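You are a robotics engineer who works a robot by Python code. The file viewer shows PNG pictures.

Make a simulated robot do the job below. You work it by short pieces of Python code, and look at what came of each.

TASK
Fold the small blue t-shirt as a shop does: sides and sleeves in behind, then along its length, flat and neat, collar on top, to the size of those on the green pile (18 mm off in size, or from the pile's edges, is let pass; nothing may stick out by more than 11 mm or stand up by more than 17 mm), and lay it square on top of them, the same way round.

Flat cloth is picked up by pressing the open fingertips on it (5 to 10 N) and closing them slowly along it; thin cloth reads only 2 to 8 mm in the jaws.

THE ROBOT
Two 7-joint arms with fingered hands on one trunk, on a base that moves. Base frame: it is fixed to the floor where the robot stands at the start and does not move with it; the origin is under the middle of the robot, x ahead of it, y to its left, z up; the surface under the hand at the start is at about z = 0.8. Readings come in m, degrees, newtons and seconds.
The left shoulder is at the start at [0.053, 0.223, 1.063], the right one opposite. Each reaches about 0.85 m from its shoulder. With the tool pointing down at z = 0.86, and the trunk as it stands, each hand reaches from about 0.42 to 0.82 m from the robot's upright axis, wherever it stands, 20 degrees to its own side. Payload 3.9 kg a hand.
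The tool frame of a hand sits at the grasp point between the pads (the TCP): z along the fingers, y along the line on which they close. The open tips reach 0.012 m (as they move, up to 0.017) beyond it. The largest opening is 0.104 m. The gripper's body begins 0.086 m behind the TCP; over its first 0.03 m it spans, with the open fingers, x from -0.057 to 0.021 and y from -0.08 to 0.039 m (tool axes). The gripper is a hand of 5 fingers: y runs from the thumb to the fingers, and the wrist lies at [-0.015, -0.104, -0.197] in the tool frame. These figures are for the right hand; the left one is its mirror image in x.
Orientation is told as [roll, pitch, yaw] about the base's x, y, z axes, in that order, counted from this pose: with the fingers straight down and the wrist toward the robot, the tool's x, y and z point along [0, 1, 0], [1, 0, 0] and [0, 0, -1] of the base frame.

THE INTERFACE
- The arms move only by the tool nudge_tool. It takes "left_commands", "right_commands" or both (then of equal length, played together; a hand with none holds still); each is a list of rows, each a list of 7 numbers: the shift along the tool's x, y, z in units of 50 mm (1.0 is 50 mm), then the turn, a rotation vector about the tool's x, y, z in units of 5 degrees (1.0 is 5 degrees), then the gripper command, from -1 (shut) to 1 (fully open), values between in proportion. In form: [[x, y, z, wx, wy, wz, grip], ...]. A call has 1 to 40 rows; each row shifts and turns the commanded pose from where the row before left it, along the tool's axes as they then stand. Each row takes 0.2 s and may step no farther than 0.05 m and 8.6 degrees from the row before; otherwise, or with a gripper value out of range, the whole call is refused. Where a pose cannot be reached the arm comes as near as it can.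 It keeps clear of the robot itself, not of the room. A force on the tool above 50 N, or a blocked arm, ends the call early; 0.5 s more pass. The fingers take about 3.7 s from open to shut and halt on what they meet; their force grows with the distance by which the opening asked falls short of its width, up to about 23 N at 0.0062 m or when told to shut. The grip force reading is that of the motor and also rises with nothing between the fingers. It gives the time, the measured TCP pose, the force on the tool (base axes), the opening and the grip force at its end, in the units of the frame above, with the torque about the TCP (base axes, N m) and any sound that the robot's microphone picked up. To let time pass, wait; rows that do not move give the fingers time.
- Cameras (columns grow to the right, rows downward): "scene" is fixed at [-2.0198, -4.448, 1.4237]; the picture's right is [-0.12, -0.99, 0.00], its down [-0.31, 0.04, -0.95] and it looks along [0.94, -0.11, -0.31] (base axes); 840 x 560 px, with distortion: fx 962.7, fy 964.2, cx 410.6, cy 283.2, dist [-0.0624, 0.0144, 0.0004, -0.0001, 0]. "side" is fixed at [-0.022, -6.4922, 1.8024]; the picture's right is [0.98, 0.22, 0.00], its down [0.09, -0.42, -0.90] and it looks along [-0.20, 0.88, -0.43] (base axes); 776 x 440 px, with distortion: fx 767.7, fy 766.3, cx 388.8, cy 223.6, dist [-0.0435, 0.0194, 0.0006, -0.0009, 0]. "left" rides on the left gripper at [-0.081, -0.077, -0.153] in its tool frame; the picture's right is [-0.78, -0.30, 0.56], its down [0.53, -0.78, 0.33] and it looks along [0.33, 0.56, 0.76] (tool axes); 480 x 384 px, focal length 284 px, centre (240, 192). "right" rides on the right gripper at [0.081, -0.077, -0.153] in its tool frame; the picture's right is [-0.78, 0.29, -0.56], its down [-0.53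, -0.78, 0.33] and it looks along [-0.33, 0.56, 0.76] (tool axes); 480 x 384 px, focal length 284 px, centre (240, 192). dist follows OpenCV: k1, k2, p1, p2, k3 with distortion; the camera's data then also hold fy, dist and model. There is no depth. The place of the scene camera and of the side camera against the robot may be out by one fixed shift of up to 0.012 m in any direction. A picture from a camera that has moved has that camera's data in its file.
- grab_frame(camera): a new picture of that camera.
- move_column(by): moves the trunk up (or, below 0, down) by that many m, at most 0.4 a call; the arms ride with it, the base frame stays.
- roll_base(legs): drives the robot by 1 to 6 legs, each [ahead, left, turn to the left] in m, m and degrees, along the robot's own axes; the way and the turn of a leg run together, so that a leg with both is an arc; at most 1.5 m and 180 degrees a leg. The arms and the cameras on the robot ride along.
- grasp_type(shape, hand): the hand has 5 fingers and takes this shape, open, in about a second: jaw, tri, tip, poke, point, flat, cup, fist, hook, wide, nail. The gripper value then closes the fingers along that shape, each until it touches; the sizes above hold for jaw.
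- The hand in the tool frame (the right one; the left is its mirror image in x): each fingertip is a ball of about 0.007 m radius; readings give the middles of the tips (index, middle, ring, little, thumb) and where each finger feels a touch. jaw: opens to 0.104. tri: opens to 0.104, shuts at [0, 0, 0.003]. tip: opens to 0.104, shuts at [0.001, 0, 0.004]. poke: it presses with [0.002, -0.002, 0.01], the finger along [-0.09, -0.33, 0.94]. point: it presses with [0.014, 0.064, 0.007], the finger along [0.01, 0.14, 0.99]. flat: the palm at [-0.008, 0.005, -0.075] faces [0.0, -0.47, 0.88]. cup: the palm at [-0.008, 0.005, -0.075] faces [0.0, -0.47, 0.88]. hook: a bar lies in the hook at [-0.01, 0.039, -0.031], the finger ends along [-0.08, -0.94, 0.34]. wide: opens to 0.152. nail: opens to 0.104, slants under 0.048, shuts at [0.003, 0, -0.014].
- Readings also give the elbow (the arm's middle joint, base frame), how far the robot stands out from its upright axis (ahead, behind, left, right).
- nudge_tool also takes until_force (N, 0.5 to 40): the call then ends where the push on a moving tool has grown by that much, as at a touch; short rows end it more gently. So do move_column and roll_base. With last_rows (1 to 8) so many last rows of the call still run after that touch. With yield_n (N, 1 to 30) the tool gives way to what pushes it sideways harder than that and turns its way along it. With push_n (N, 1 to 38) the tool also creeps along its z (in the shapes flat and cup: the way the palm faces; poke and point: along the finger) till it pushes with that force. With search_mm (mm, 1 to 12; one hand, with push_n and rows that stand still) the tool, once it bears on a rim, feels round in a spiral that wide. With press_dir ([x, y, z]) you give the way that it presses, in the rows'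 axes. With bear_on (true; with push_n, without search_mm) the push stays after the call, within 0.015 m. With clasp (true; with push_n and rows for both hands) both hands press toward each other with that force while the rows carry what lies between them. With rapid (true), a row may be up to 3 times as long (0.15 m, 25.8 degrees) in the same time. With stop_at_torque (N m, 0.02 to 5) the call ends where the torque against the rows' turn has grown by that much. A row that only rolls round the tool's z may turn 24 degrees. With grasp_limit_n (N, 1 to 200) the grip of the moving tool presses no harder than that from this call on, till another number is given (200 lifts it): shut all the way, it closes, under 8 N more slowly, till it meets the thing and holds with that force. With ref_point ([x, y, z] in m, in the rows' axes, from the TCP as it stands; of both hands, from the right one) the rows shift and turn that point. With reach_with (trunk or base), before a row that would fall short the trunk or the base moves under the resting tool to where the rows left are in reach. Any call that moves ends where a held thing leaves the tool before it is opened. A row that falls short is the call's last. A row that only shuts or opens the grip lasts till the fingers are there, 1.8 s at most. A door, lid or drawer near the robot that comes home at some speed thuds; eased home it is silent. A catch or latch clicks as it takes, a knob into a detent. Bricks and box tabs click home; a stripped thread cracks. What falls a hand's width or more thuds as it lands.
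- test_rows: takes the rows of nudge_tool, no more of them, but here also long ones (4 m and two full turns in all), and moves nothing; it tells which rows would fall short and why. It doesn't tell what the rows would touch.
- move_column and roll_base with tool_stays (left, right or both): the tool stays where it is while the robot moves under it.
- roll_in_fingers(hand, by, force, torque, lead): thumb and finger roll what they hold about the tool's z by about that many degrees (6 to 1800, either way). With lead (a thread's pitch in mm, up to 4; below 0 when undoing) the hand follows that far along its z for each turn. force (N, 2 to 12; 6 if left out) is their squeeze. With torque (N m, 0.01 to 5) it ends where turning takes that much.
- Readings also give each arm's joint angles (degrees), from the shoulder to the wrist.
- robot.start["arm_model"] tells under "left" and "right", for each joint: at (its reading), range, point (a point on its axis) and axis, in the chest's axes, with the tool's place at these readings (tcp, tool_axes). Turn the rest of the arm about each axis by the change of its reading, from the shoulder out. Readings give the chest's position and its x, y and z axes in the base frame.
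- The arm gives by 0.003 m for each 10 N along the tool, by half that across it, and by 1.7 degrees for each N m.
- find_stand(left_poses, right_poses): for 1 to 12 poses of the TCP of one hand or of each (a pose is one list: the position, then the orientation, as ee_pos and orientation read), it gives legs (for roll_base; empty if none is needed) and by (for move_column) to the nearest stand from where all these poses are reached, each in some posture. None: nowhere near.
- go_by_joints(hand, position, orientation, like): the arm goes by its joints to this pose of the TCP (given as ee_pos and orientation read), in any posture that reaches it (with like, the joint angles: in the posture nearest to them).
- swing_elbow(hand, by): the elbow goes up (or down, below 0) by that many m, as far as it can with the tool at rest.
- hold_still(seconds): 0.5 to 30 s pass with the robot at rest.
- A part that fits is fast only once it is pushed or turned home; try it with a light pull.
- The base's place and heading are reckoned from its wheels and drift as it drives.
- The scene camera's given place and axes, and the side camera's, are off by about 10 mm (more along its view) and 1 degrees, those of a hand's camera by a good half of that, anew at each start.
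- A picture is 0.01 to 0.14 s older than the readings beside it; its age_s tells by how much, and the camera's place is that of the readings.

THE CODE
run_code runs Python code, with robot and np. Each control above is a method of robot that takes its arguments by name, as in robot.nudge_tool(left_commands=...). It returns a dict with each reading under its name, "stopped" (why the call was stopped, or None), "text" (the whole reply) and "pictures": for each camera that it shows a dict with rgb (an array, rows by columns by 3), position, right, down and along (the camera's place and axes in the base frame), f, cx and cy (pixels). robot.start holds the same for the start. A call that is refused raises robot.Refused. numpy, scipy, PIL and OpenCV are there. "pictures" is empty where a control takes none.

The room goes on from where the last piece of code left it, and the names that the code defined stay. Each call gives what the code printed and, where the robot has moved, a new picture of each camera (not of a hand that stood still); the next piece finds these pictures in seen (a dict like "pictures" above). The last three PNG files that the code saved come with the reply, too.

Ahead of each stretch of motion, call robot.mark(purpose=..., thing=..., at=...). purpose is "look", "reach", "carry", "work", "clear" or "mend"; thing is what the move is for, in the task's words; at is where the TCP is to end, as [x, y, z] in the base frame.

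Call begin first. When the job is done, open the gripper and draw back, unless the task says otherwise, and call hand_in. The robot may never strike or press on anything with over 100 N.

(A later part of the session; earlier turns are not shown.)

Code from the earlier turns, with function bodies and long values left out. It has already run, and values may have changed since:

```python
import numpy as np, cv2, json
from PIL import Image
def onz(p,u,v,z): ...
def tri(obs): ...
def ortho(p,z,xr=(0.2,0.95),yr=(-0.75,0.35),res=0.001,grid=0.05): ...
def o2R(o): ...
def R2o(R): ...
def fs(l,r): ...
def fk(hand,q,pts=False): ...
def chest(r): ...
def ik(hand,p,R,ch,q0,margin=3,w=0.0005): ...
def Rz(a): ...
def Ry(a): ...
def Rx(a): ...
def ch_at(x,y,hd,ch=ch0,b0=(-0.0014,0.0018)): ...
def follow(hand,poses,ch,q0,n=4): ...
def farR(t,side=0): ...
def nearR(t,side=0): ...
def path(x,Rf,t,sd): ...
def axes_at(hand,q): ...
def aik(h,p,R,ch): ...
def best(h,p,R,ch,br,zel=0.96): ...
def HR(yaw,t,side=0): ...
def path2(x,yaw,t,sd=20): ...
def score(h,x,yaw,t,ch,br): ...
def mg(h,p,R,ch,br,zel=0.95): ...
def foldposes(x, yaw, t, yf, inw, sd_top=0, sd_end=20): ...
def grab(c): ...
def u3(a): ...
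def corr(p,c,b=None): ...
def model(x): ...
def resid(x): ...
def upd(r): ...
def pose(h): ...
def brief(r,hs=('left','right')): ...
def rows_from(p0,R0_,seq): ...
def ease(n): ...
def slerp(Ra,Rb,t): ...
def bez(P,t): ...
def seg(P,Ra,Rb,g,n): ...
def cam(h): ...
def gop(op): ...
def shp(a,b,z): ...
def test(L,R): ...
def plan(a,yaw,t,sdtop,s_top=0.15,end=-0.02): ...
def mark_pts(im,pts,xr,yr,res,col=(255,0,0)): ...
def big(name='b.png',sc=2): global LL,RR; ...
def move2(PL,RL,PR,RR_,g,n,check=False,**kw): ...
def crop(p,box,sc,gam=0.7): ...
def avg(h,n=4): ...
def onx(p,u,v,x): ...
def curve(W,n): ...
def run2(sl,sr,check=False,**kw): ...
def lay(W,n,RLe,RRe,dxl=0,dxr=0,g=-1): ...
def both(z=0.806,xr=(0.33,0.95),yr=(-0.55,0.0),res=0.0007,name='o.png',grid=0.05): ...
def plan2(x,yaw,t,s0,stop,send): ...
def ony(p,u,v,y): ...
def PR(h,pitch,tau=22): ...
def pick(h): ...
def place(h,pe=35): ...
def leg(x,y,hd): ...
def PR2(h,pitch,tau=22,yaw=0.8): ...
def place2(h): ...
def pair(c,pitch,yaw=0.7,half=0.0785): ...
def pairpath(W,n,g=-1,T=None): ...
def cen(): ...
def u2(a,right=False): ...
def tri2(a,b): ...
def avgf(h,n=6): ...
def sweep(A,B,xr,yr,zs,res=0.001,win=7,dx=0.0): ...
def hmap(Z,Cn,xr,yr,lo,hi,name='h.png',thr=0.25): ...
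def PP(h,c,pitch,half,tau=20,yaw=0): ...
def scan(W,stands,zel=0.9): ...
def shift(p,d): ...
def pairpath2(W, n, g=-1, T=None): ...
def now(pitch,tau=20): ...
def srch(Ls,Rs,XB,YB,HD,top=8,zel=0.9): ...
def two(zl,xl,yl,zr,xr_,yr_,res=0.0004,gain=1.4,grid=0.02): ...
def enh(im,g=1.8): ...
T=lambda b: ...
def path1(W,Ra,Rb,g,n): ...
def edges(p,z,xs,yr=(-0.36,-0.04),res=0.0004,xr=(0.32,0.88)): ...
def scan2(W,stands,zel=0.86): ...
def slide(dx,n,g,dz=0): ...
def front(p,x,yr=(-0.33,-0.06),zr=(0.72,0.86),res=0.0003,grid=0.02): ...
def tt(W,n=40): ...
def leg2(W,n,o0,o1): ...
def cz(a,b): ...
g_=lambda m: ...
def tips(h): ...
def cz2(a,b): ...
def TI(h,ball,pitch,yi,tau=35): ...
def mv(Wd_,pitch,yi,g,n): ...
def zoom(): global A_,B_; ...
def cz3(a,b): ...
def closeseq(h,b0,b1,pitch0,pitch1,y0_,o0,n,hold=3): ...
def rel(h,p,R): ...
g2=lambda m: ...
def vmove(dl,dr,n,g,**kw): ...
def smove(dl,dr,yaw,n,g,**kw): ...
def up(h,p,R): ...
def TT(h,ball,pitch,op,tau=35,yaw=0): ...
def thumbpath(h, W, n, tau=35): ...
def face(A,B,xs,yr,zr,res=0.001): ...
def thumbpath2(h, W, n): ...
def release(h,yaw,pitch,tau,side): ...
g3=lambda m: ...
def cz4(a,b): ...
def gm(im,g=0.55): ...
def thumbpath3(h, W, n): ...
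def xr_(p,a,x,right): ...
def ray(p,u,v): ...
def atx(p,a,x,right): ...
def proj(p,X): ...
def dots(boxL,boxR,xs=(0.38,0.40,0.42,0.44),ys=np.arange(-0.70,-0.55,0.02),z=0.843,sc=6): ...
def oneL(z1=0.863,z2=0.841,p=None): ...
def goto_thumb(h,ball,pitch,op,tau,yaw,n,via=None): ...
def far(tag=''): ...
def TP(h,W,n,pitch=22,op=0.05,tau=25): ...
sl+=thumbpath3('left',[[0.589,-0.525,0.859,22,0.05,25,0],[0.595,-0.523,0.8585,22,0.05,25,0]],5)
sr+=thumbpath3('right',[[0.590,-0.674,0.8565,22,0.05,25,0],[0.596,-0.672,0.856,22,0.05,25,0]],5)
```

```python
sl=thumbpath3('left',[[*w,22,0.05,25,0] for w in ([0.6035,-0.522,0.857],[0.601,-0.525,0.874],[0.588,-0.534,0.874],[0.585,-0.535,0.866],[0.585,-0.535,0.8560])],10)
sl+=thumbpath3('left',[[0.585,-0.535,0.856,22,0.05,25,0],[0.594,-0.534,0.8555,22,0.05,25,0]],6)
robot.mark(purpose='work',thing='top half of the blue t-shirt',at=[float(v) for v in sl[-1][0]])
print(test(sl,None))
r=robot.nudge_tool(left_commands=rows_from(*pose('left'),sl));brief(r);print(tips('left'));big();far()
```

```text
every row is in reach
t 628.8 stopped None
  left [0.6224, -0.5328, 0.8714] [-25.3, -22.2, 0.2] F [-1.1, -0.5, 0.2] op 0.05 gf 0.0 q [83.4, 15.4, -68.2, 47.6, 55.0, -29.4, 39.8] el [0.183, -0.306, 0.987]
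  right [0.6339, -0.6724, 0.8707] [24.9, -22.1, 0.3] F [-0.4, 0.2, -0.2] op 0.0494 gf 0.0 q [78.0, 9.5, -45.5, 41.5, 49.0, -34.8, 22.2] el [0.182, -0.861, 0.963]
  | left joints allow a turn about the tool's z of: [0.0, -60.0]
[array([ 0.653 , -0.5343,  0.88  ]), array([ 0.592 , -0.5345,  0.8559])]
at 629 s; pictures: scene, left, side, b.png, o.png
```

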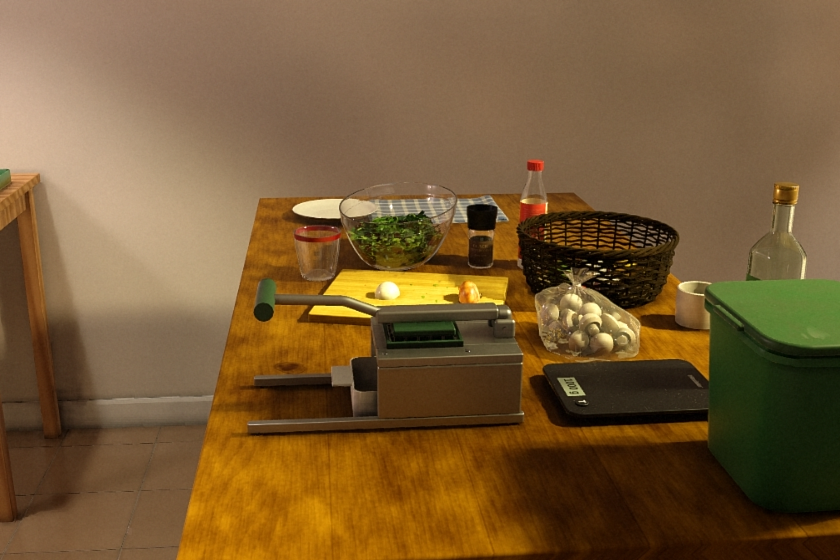

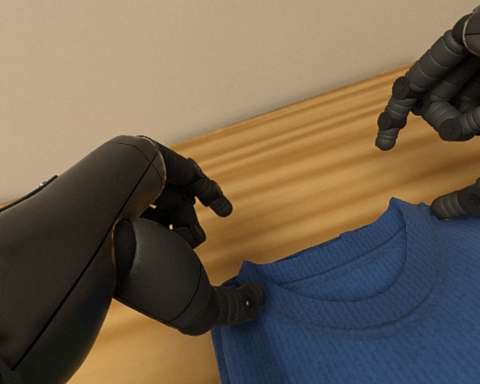

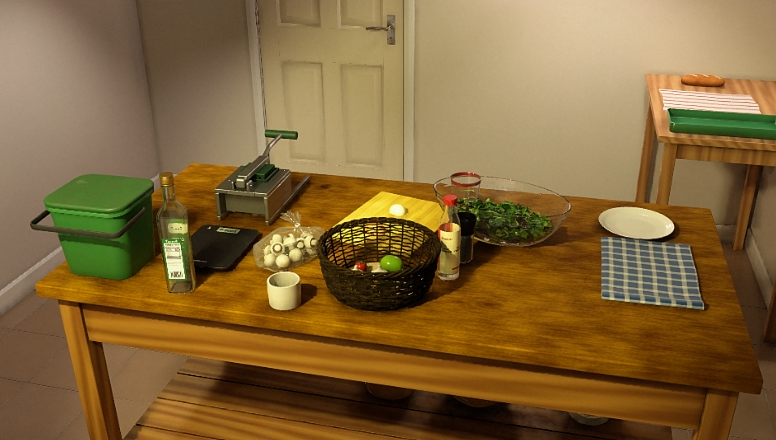

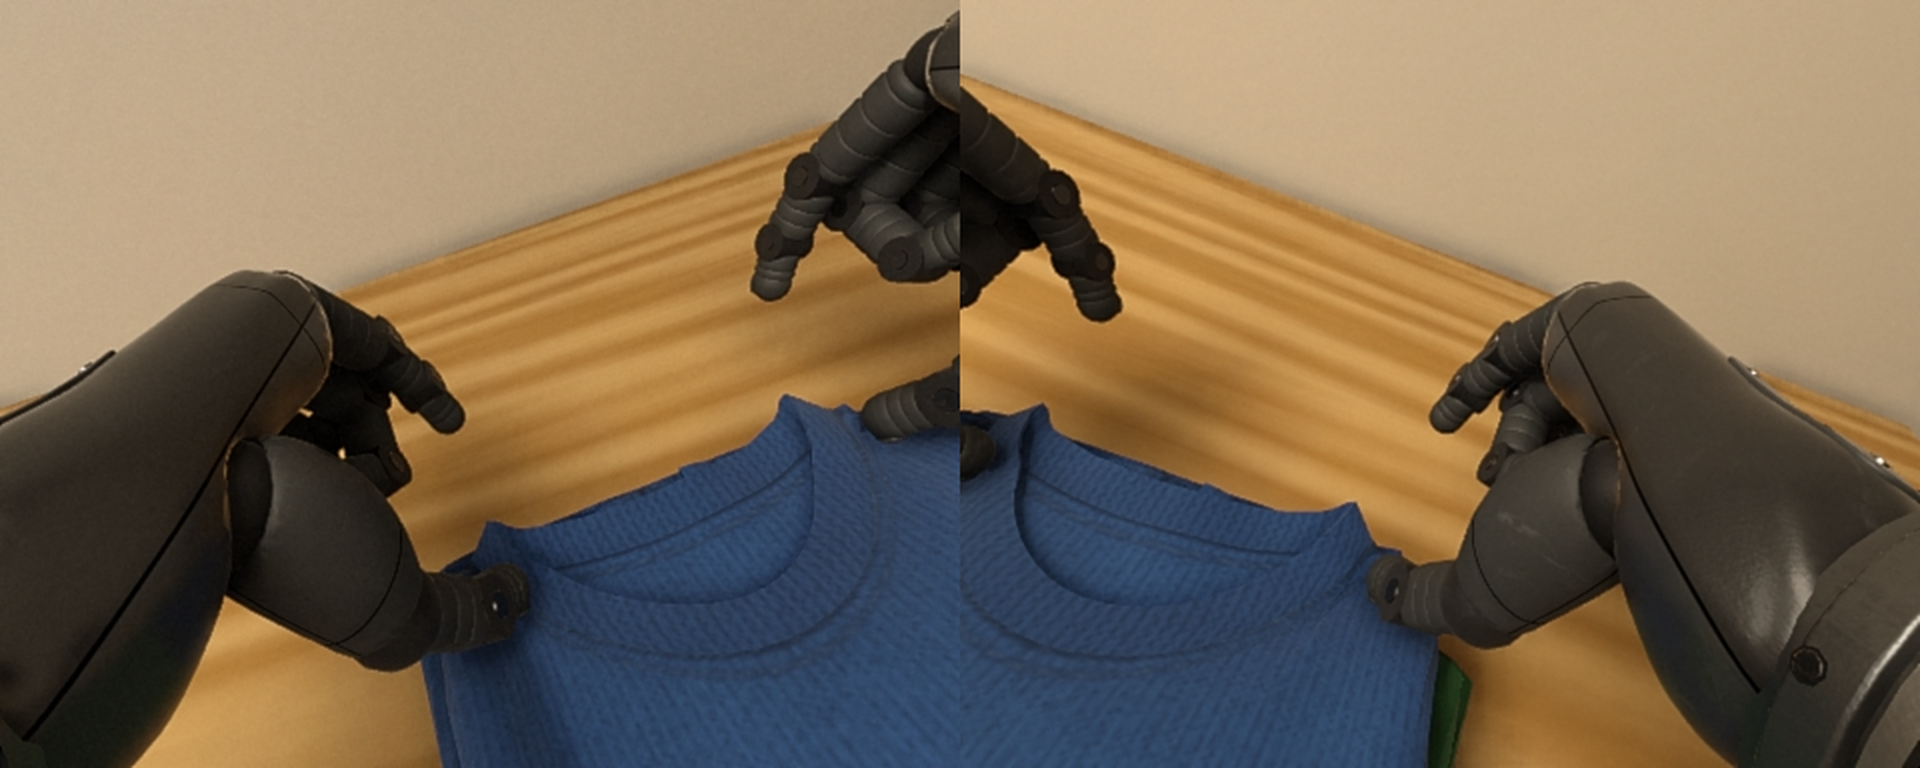

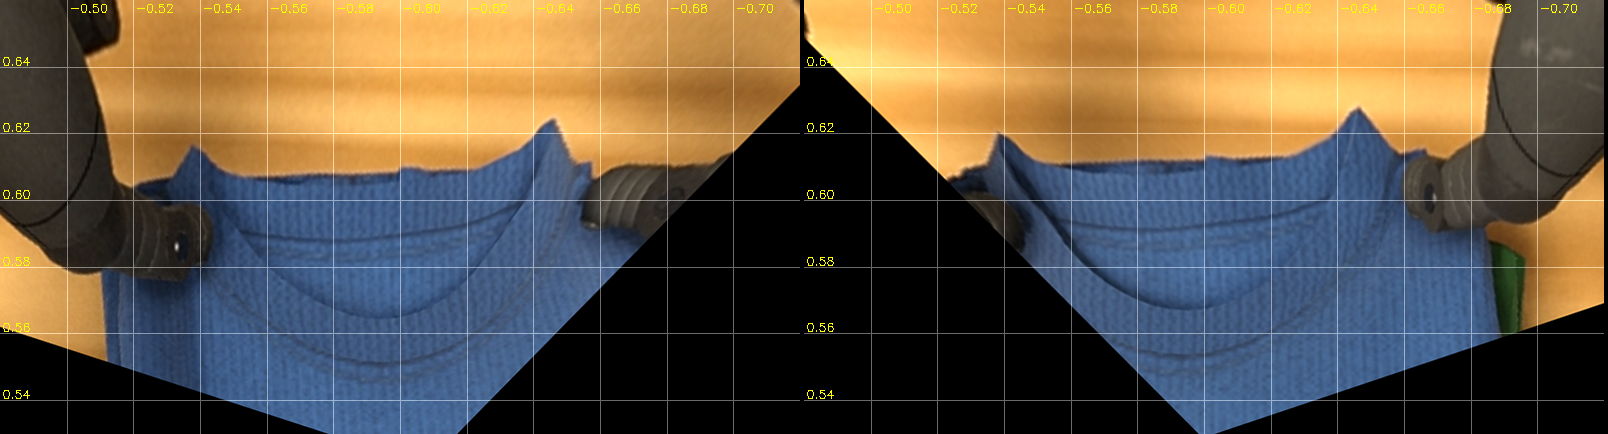

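```python
r=vmove([0.006,0.0,0.0],[0.002,0.0,0.0],5,gop(0.05));print(tips('left'),tips('right'));big();far();Image.open('o.png').save('a.png')
robot.mark(purpose='clear',thing='top half of the blue t-shirt',at=[0.635,-0.672,0.90])
r=vmove([0,0,0.028],[0,0,0.028],6,gop(0.05));big();far()
```

```text
t 630.3 stopped None
  left [0.6284, -0.5323, 0.8707] [-25.3, -22.2, 0.2] F [-1.7, -0.6, 0.8] op 0.0494 gf 0.0 q [83.9, 13.9, -68.0, 44.1, 57.8, -28.5, 36.3] el [0.186, -0.314, 0.99]
  right [0.6353, -0.6727, 0.8711] [24.9, -22.1, 0.4] F [-1.4, 0.0, -0.1] op 0.05 gf 0.0 q [78.4, 9.1, -45.4, 40.3, 49.6, -34.5, 21.2] el [0.183, -0.859, 0.965]
  | left joints allow a turn about the tool's z of: [0.0, -60.0]
  | right joints allow a turn about the tool's z of: [50.0, 0.0]
[array([ 0.659 , -0.5338,  0.8793]), array([ 0.5989, -0.5333,  0.8559])] [array([ 0.6667, -0.6701,  0.8793]), array([ 0.605 , -0.6712,  0.8558])]
t 632.3 stopped None
  left [0.6299, -0.5321, 0.8986] [-25.3, -22.1, 0.2] F [-0.1, 0.0, -1.3] op 0.0494 gf 0.2 q [86.1, 14.3, -67.1, 45.4, 58.1, -31.6, 36.5] el [0.188, -0.312, 1.002]
  right [0.6366, -0.6721, 0.8979] [24.9, -22.1, 0.3] F [-0.5, 0.0, -1.3] op 0.0492 gf 0.0 q [80.4, 9.5, -44.9, 42.0, 48.8, -37.5, 22.8] el [0.186, -0.8611, 0.976]
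  | left joints allow a turn about the tool's z of: [0.0, -60.0]
  | right joints allow a turn about the tool's z of: [50.0, -10.0]
at 632 s; pictures: scene, right, left, side, a.png, b.png, o.png
```

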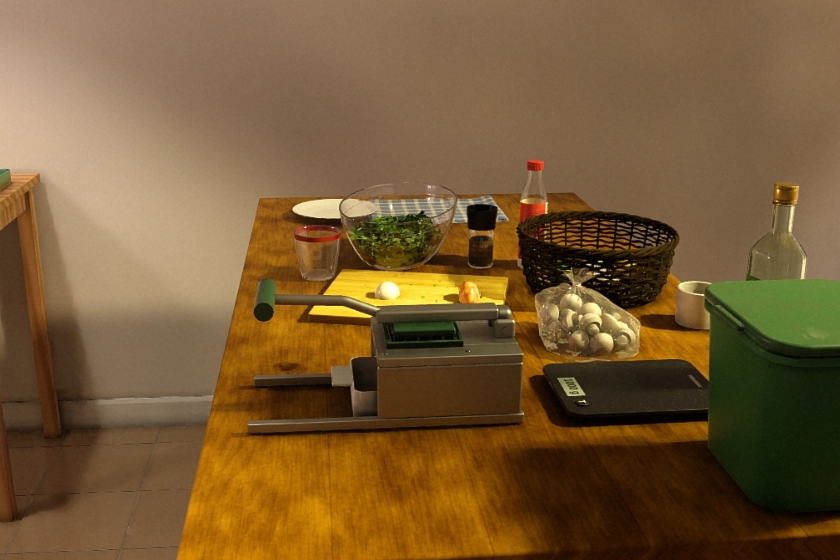

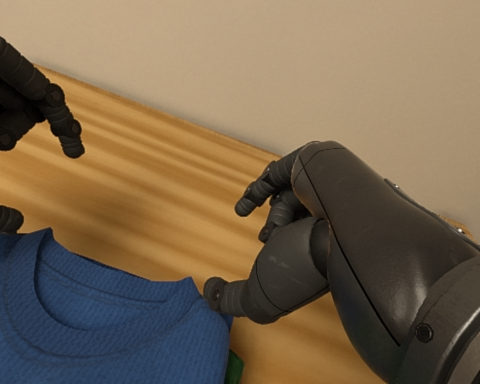

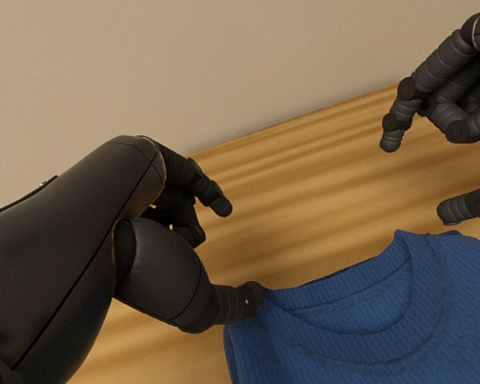

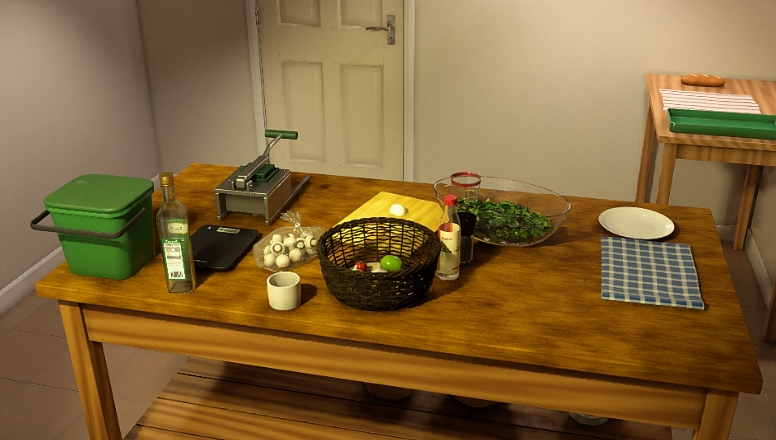

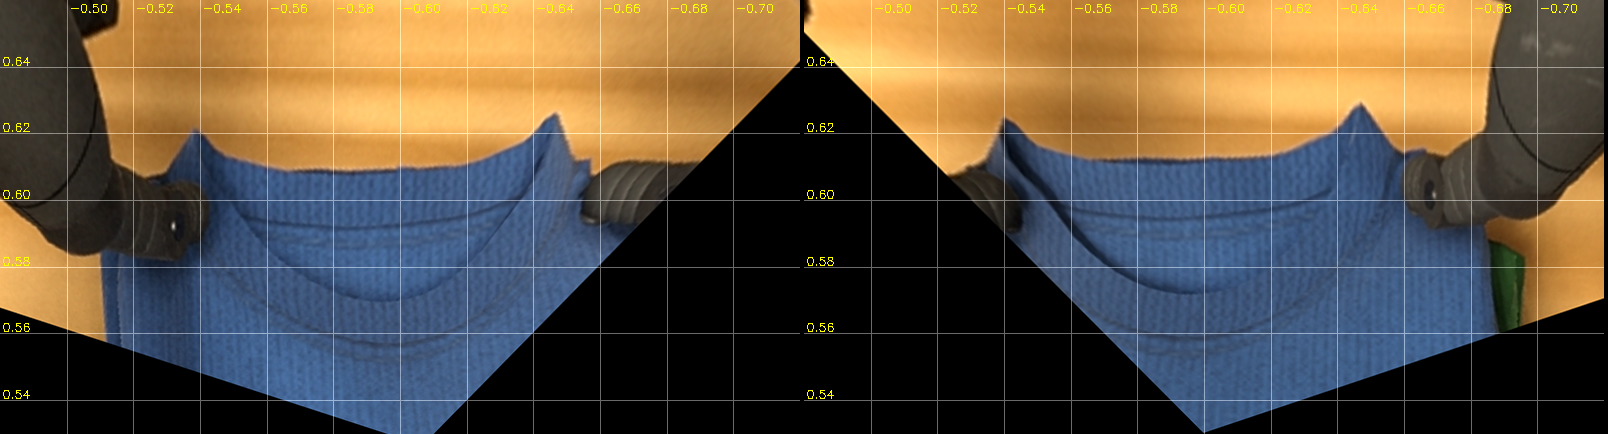

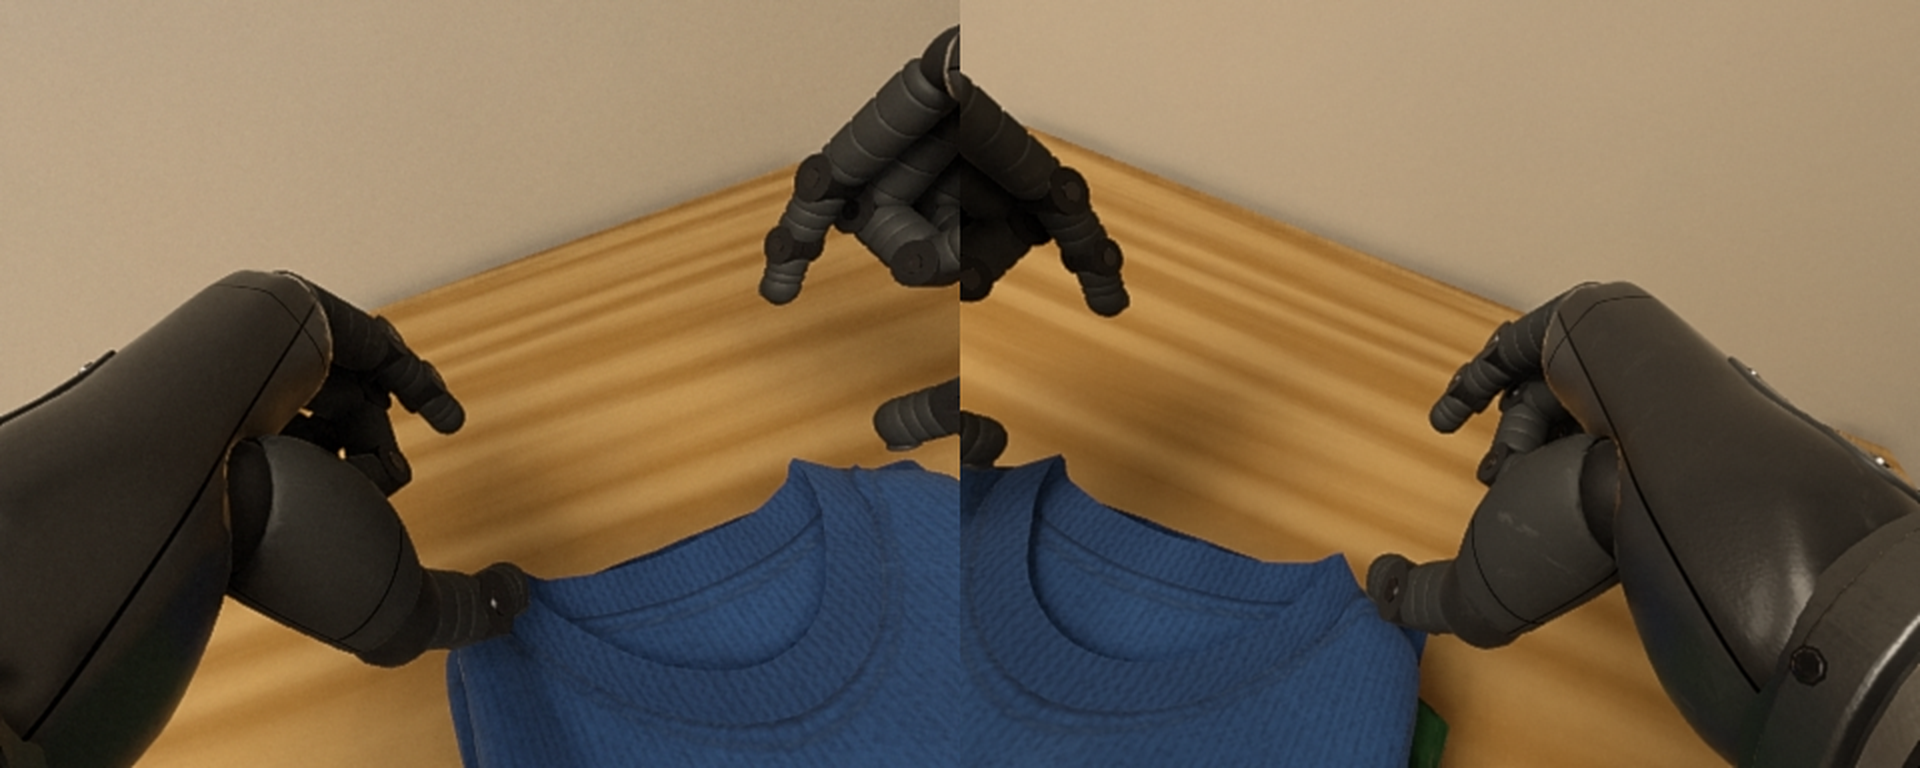

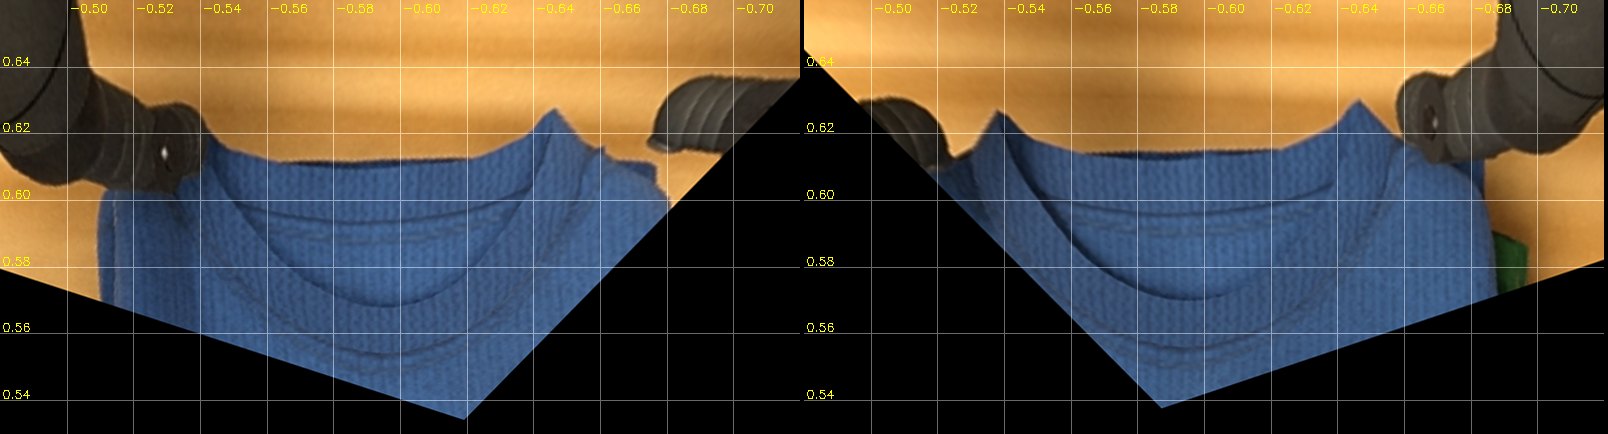

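```python
pl,Rl=pose('left');pr,Rr=pose('right')
sl=path1([pl,[0.57,-0.51,0.96],[0.47,-0.49,1.01]],Rl,PR('left',-4,25),gop(0.05),12)
sr=path1([pr,[0.57,-0.70,0.96],[0.47,-0.72,1.01]],Rr,PR('right',-4,25),gop(0.05),12)
robot.mark(purpose='reach',thing='fold of the blue t-shirt',at=[0.47,-0.72,1.01])
r=run2(sl,sr);big();LL=avg('left',5);RR=avg('right',5)
two(0.862,(0.35,0.67),(-0.75,-0.46),0.862,(0.35,0.67),(-0.75,-0.46))
xr,yr=(0.36,0.65),(-0.73,-0.48)
Z,Cn=sweep(LL,RR,xr,yr,np.arange(0.83,0.90,0.001),dx=0.002,win=5);hmap(Z,Cn,xr,yr,0.84,0.89)
```

```text
t 635.3 stopped None
  left [0.4687, -0.4905, 1.01] [-24.6, 3.8, 0.1] F [0.2, -1.1, -1.0] op 0.0494 gf 0.0 q [97.5, 31.7, -63.6, 77.5, 74.3, -75.6, 52.3] el [0.16, -0.218, 1.067]
  right [0.4695, -0.7203, 1.0105] [25.0, 4.3, -0.3] F [-0.2, -0.8, -1.5] op 0.0492 gf 0.0 q [86.6, 26.2, -42.0, 77.2, 61.2, -87.5, 46.2] el [0.169, -0.953, 1.016]
  | left joints allow a turn about the tool's z of: [90.0, -90.0]
  | right joints allow a turn about the tool's z of: [80.0, -90.0]
at 635 s; pictures: scene, right, left, side, b.png, o.png, h.png
```

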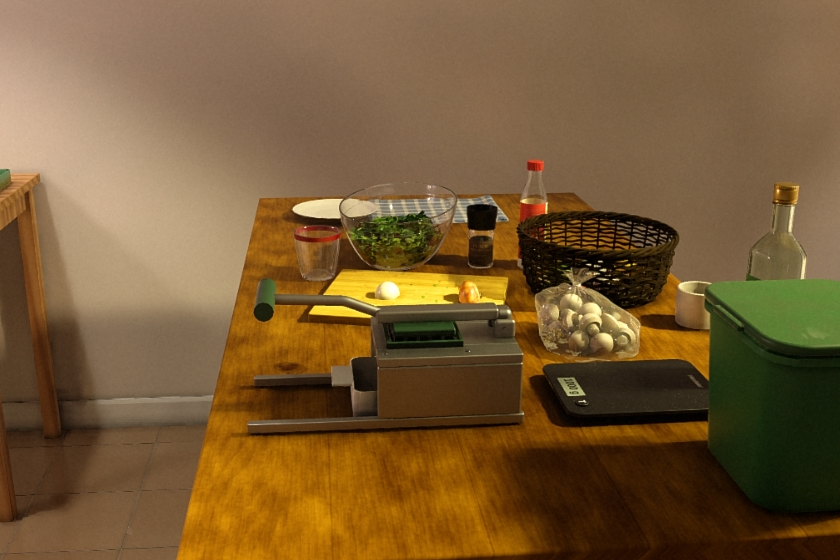

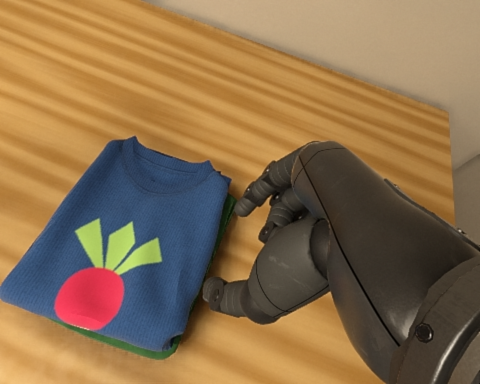

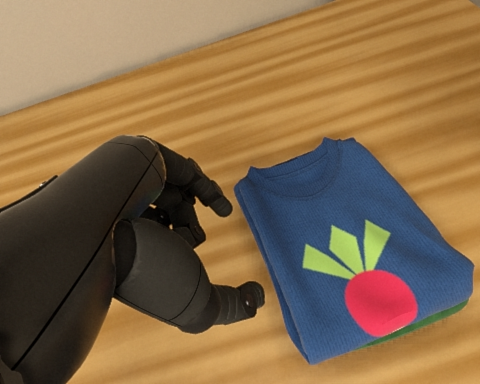

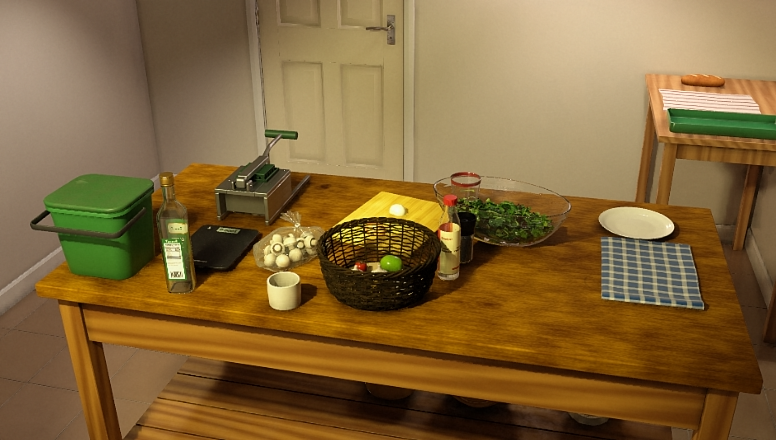

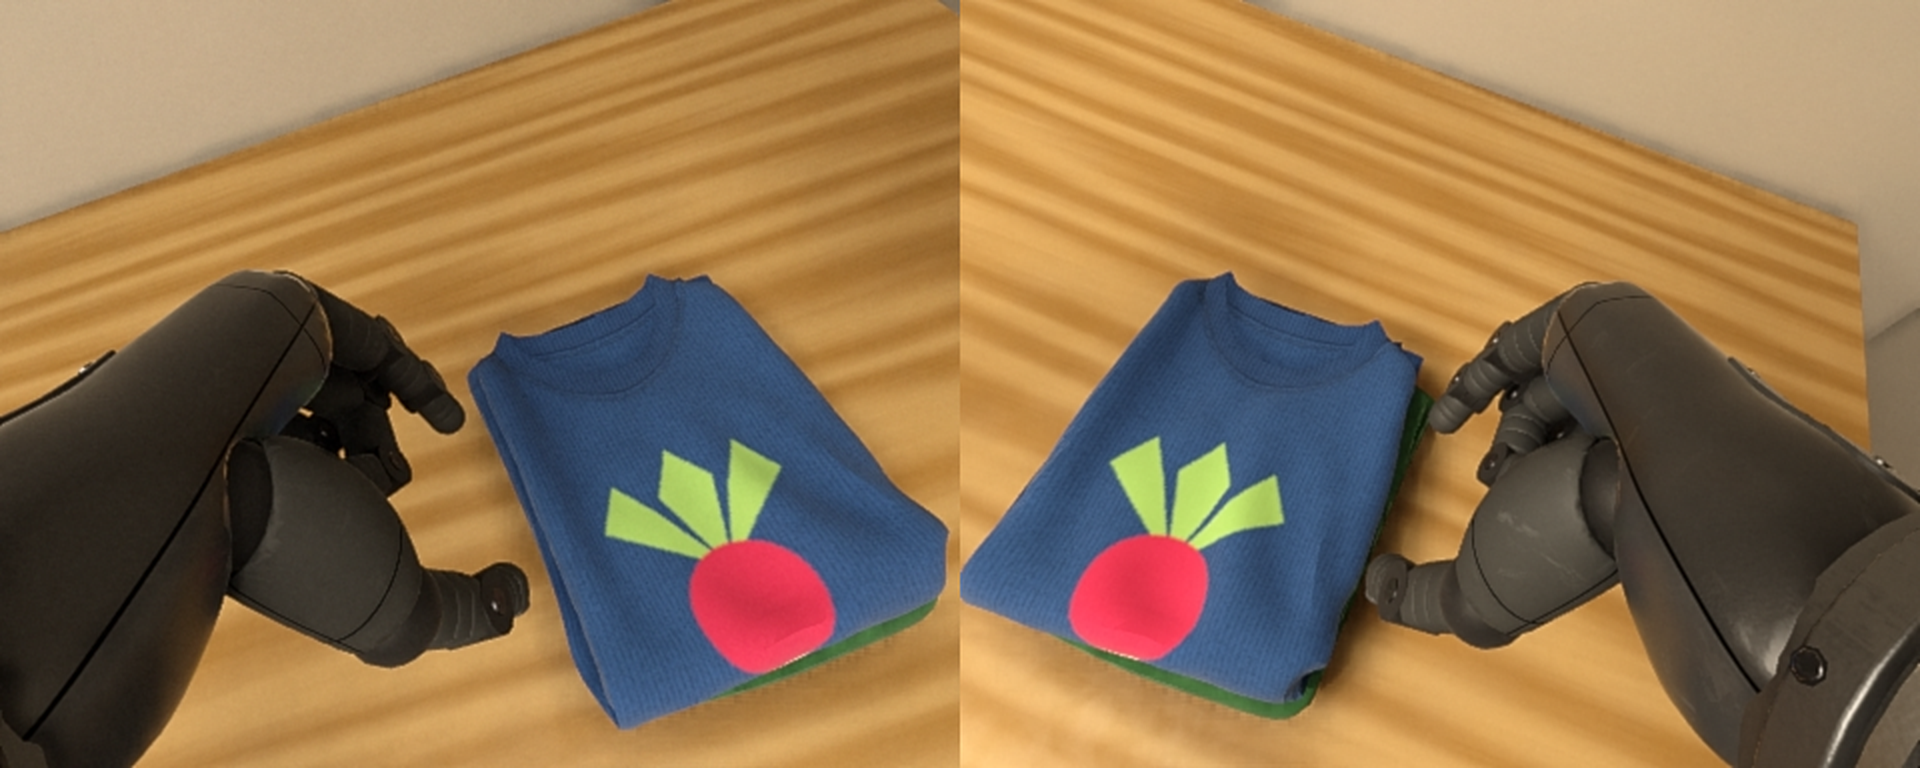

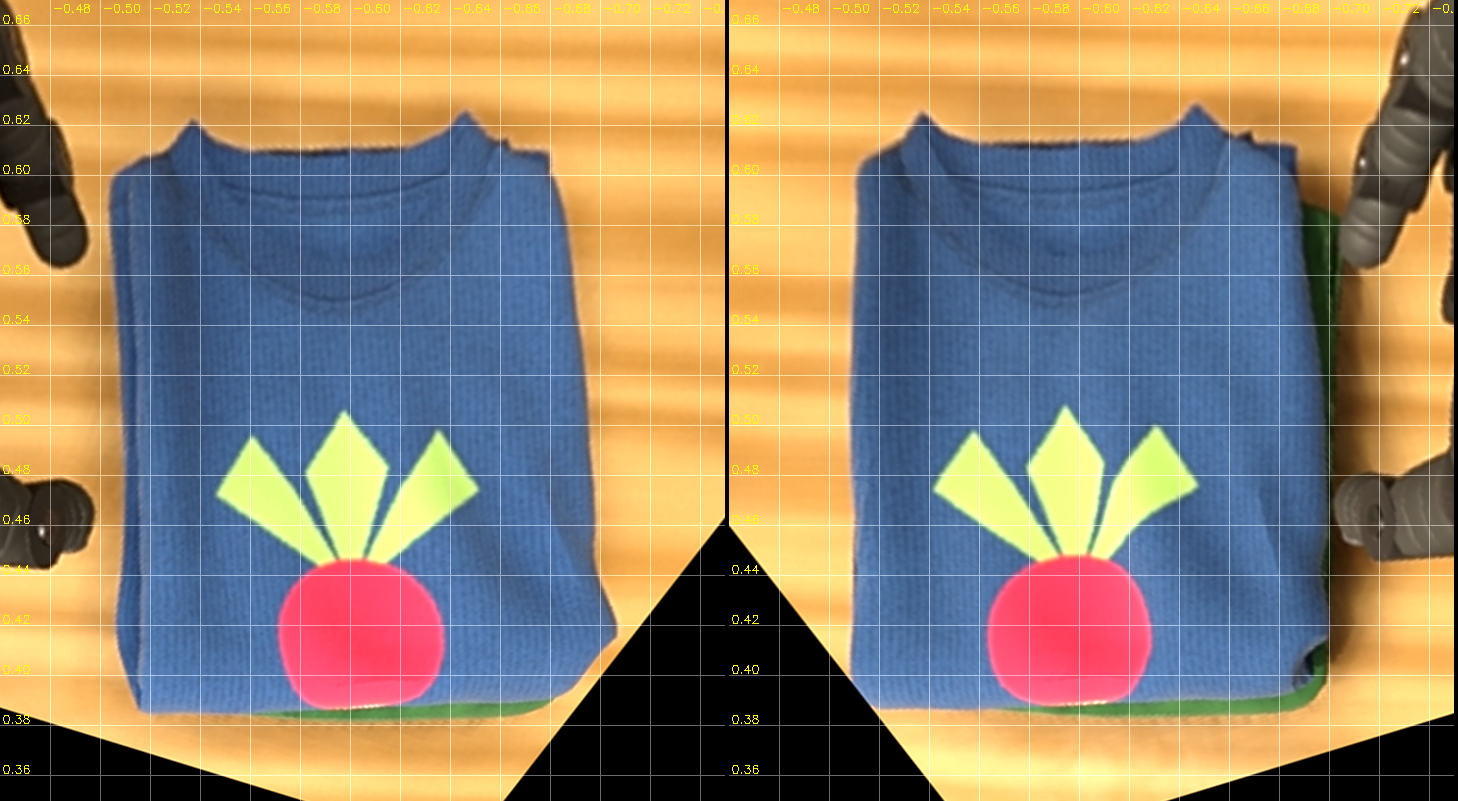

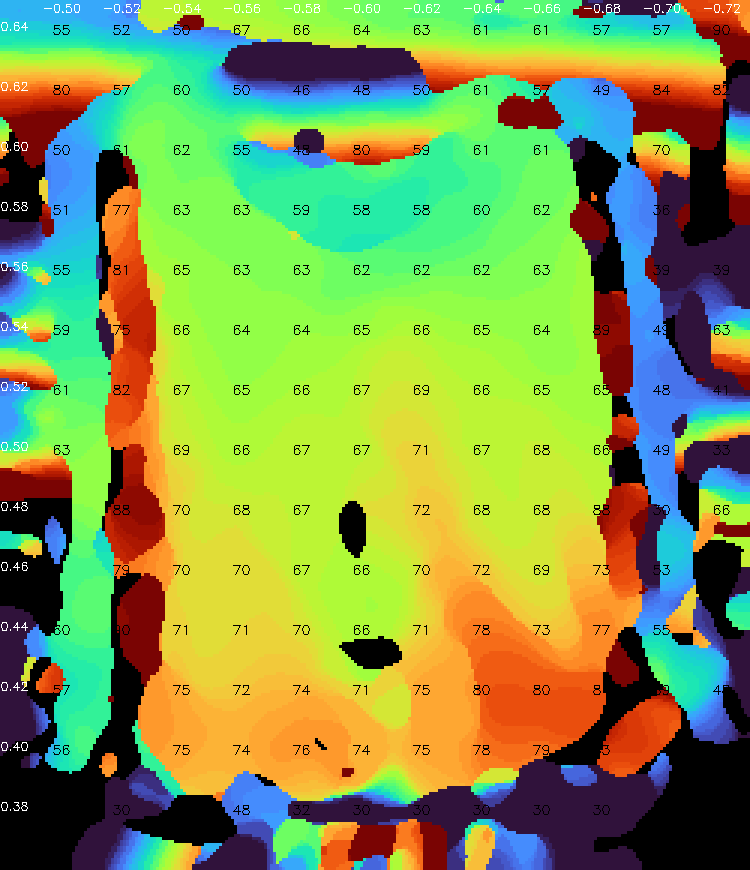

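```python
for nm,a,b in (('ear',(948,532),(1327,667)),('peakL',(501,332),(1230,271)),('peakR',(651,273),(1380,319)),('hemR',(707,275),(1424,358))): print(nm,tri2(a,b))
# left edge: y from the left camera (straight above), height from the right camera's silhouette
def aty(p,a,y,right):
    o,d=ray(p,*u2(a,right));return (o+d*(y-o[1])/d[1]).round(4).tolist()
im=RR['rgb'].astype(int);blue=(im[...,2]>im[...,0]+5)
for v in range(150,290,15):
    u=np.argmax(blue[v,:200]);o,d=ray(RR,u-.5,v);print(v,u,[(o+d*(y-o[1])/d[1]).round(3).tolist() for y in (-0.515,-0.52,-0.525)])
m=Z[(Cn>0.4)];sub=Z[60:250,60:190][Cn[60:250,60:190]>0.3];print(np.median(sub),np.percentile(sub,[5,25,75,95,99]))
print(LL['position'],RR['position'])
```

```text
ear (array([ 0.4148, -0.7005,  0.8707]), np.float64(0.0))
peakL (array([ 0.6243, -0.5369,  0.861 ]), np.float64(0.0013))
peakR (array([ 0.6278, -0.6483,  0.8619]), np.float64(0.0019))
hemR (array([ 0.6174, -0.6866,  0.8503]), np.float64(0.0014))
150 104 [[0.584, -0.515, 0.866], [0.579, -0.52, 0.875], [0.575, -0.525, 0.883]]
165 92 [[0.556, -0.515, 0.868], [0.552, -0.52, 0.876], [0.549, -0.525, 0.885]]
180 80 [[0.531, -0.515, 0.87], [0.528, -0.52, 0.878], [0.525, -0.525, 0.886]]
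195 68 [[0.508, -0.515, 0.871], [0.505, -0.52, 0.88], [0.502, -0.525, 0.888]]
210 57 [[0.487, -0.515, 0.871], [0.485, -0.52, 0.879], [0.483, -0.525, 0.888]]
225 47 [[0.468, -0.515, 0.87], [0.466, -0.52, 0.878], [0.465, -0.525, 0.886]]
240 36 [[0.449, -0.515, 0.869], [0.448, -0.52, 0.878], [0.447, -0.525, 0.886]]
255 25 [[0.432, -0.515, 0.869], [0.431, -0.52, 0.878], [0.43, -0.525, 0.886]]
270 13 [[0.415, -0.515, 0.871], [0.414, -0.52, 0.879], [0.414, -0.525, 0.887]]
285 1 [[0.399, -0.515, 0.872], [0.399, -0.52, 0.88], [0.399, -0.525, 0.889]]
0.867 [0.8591 0.864  0.87   0.877  0.881 ]
[ 0.40508174 -0.50594839  1.18286351] [ 0.40590513 -0.71082272  1.19486338]
at 635 s; pictures: none, as the robot has not moved
```

```python
pr,Rr=pose('right');Rp=PR('right',0,22);g=gop(0.022)
sr=path1([pr,[0.432,-0.685,0.93],[0.424,-0.676,0.885],[0.424,-0.676,0.866]],Rr,Rp,g,13)
robot.mark(purpose='work',thing='fold of the blue t-shirt, press flat',at=[0.424,-0.676,0.859])
t=test(None,sr);print(t)
if 'every row' in t:
    r=robot.nudge_tool(right_commands=rows_from(pr,Rr,sr));brief(r)
    p,R=pose('right')
    r=robot.nudge_tool(right_commands=[[*map(float,R.T@np.array([0,0,-0.002])/0.05),0,0,0,g]]*6,until_force=5);brief(r);print(tips('right'));big()
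```

```text
every row is in reach
t 638.4 stopped None
  left [0.4687, -0.4904, 1.01] [-24.6, 3.8, 0.1] F [0.2, -1.1, -1.0] op 0.0494 gf 0.1 q [97.5, 31.6, -63.6, 77.4, 74.3, -75.5, 52.2] el [0.16, -0.218, 1.067]
  right [0.4243, -0.6756, 0.8665] [22.3, 0.1, 0.1] F [-0.6, -0.9, 0.0] op 0.0192 gf 0.0 q [67.7, 29.6, -48.7, 96.8, 47.0, -76.1, 57.1] el [0.13, -0.97, 0.925]
  | right joints allow a turn about the tool's z of: [130.0, -130.0]
t 640.2 stopped stopped in row 6 (right hand): the force on the tool changed by as much as was asked; the commanded pose now lies on the row's line, as far along as the tool got
  left [0.4688, -0.4907, 1.0096] [-24.6, 3.8, 0.1] F [0.3, -0.5, -1.1] op 0.0494 gf 0.0 q [97.5, 31.6, -63.7, 77.3, 74.3, -75.5, 52.1] el [0.161, -0.219, 1.067]
  right [0.4245, -0.675, 0.8611] [22.5, 0.0, 0.2] F [-0.6, -0.7, 0.8] op 0.0203 gf 9.0 q [66.9, 29.7, -48.6, 96.7, 46.6, -75.2, 56.9] el [0.128, -0.97, 0.921]
  | right joints allow a turn about the tool's z of: [130.0, -130.0]
  | stopped in row 6 (right hand): the force on the tool changed by as much as was asked; the commanded pose now lies on the row's line, as far along as the tool got
[array([ 0.434 , -0.6727,  0.8611]), array([ 0.4153, -0.6732,  0.8603])]
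at 641 s; pictures: scene, right, side, b.png
```

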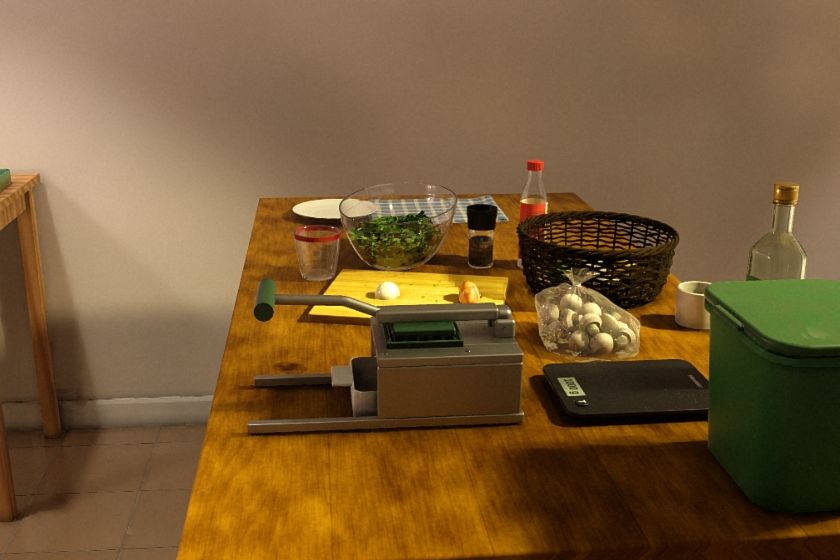

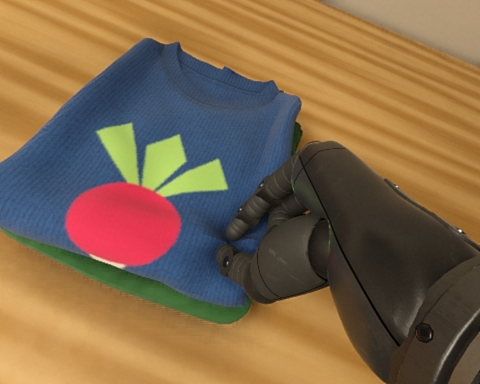

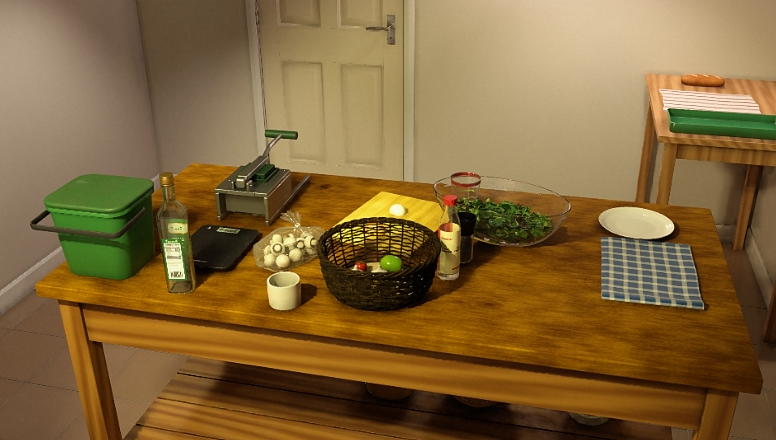

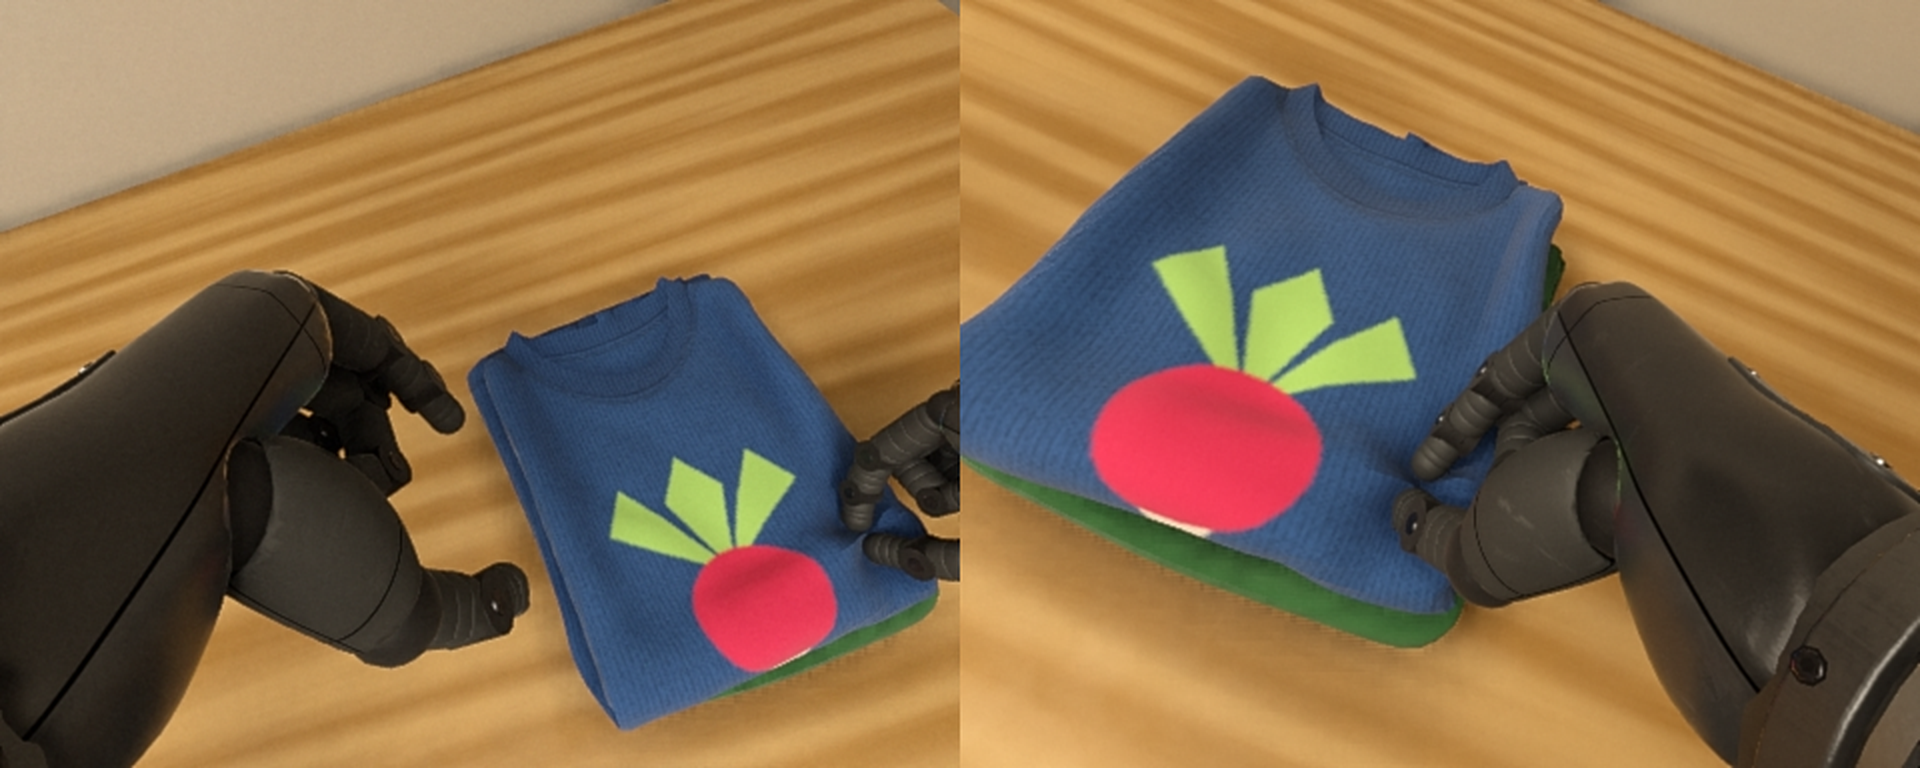

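```python
p,R=pose('right')
g2_=gop(0.028)
robot.mark(purpose='mend',thing='fold of the blue t-shirt, spread the pleat',at=[0.424,-0.675,0.861])
r=robot.nudge_tool(right_commands=[[0,0,0,0,0,0,g2_]]*4);brief(r);print(tips('right'));big();LL=avg('left',3);oneL(0.862,0.875)
```

```text
t 642.9 stopped None
  left [0.4686, -0.4907, 1.0101] [-24.6, 3.8, 0.1] F [0.4, -0.4, -1.0] op 0.0494 gf 0.0 q [97.5, 31.6, -63.6, 77.4, 74.3, -75.5, 52.2] el [0.16, -0.218, 1.067]
  right [0.4242, -0.676, 0.8604] [22.0, 0.0, 0.1] F [-0.4, -1.2, 0.3] op 0.0181 gf 4.1 q [67.0, 29.7, -48.8, 96.7, 46.4, -75.6, 56.9] el [0.129, -0.97, 0.922]
  | right joints allow a turn about the tool's z of: [130.0, -130.0]
[array([ 0.4323, -0.6737,  0.8603]), array([ 0.4133, -0.6753,  0.8593])]
at 643 s; pictures: scene, side, b.png, o.png
```

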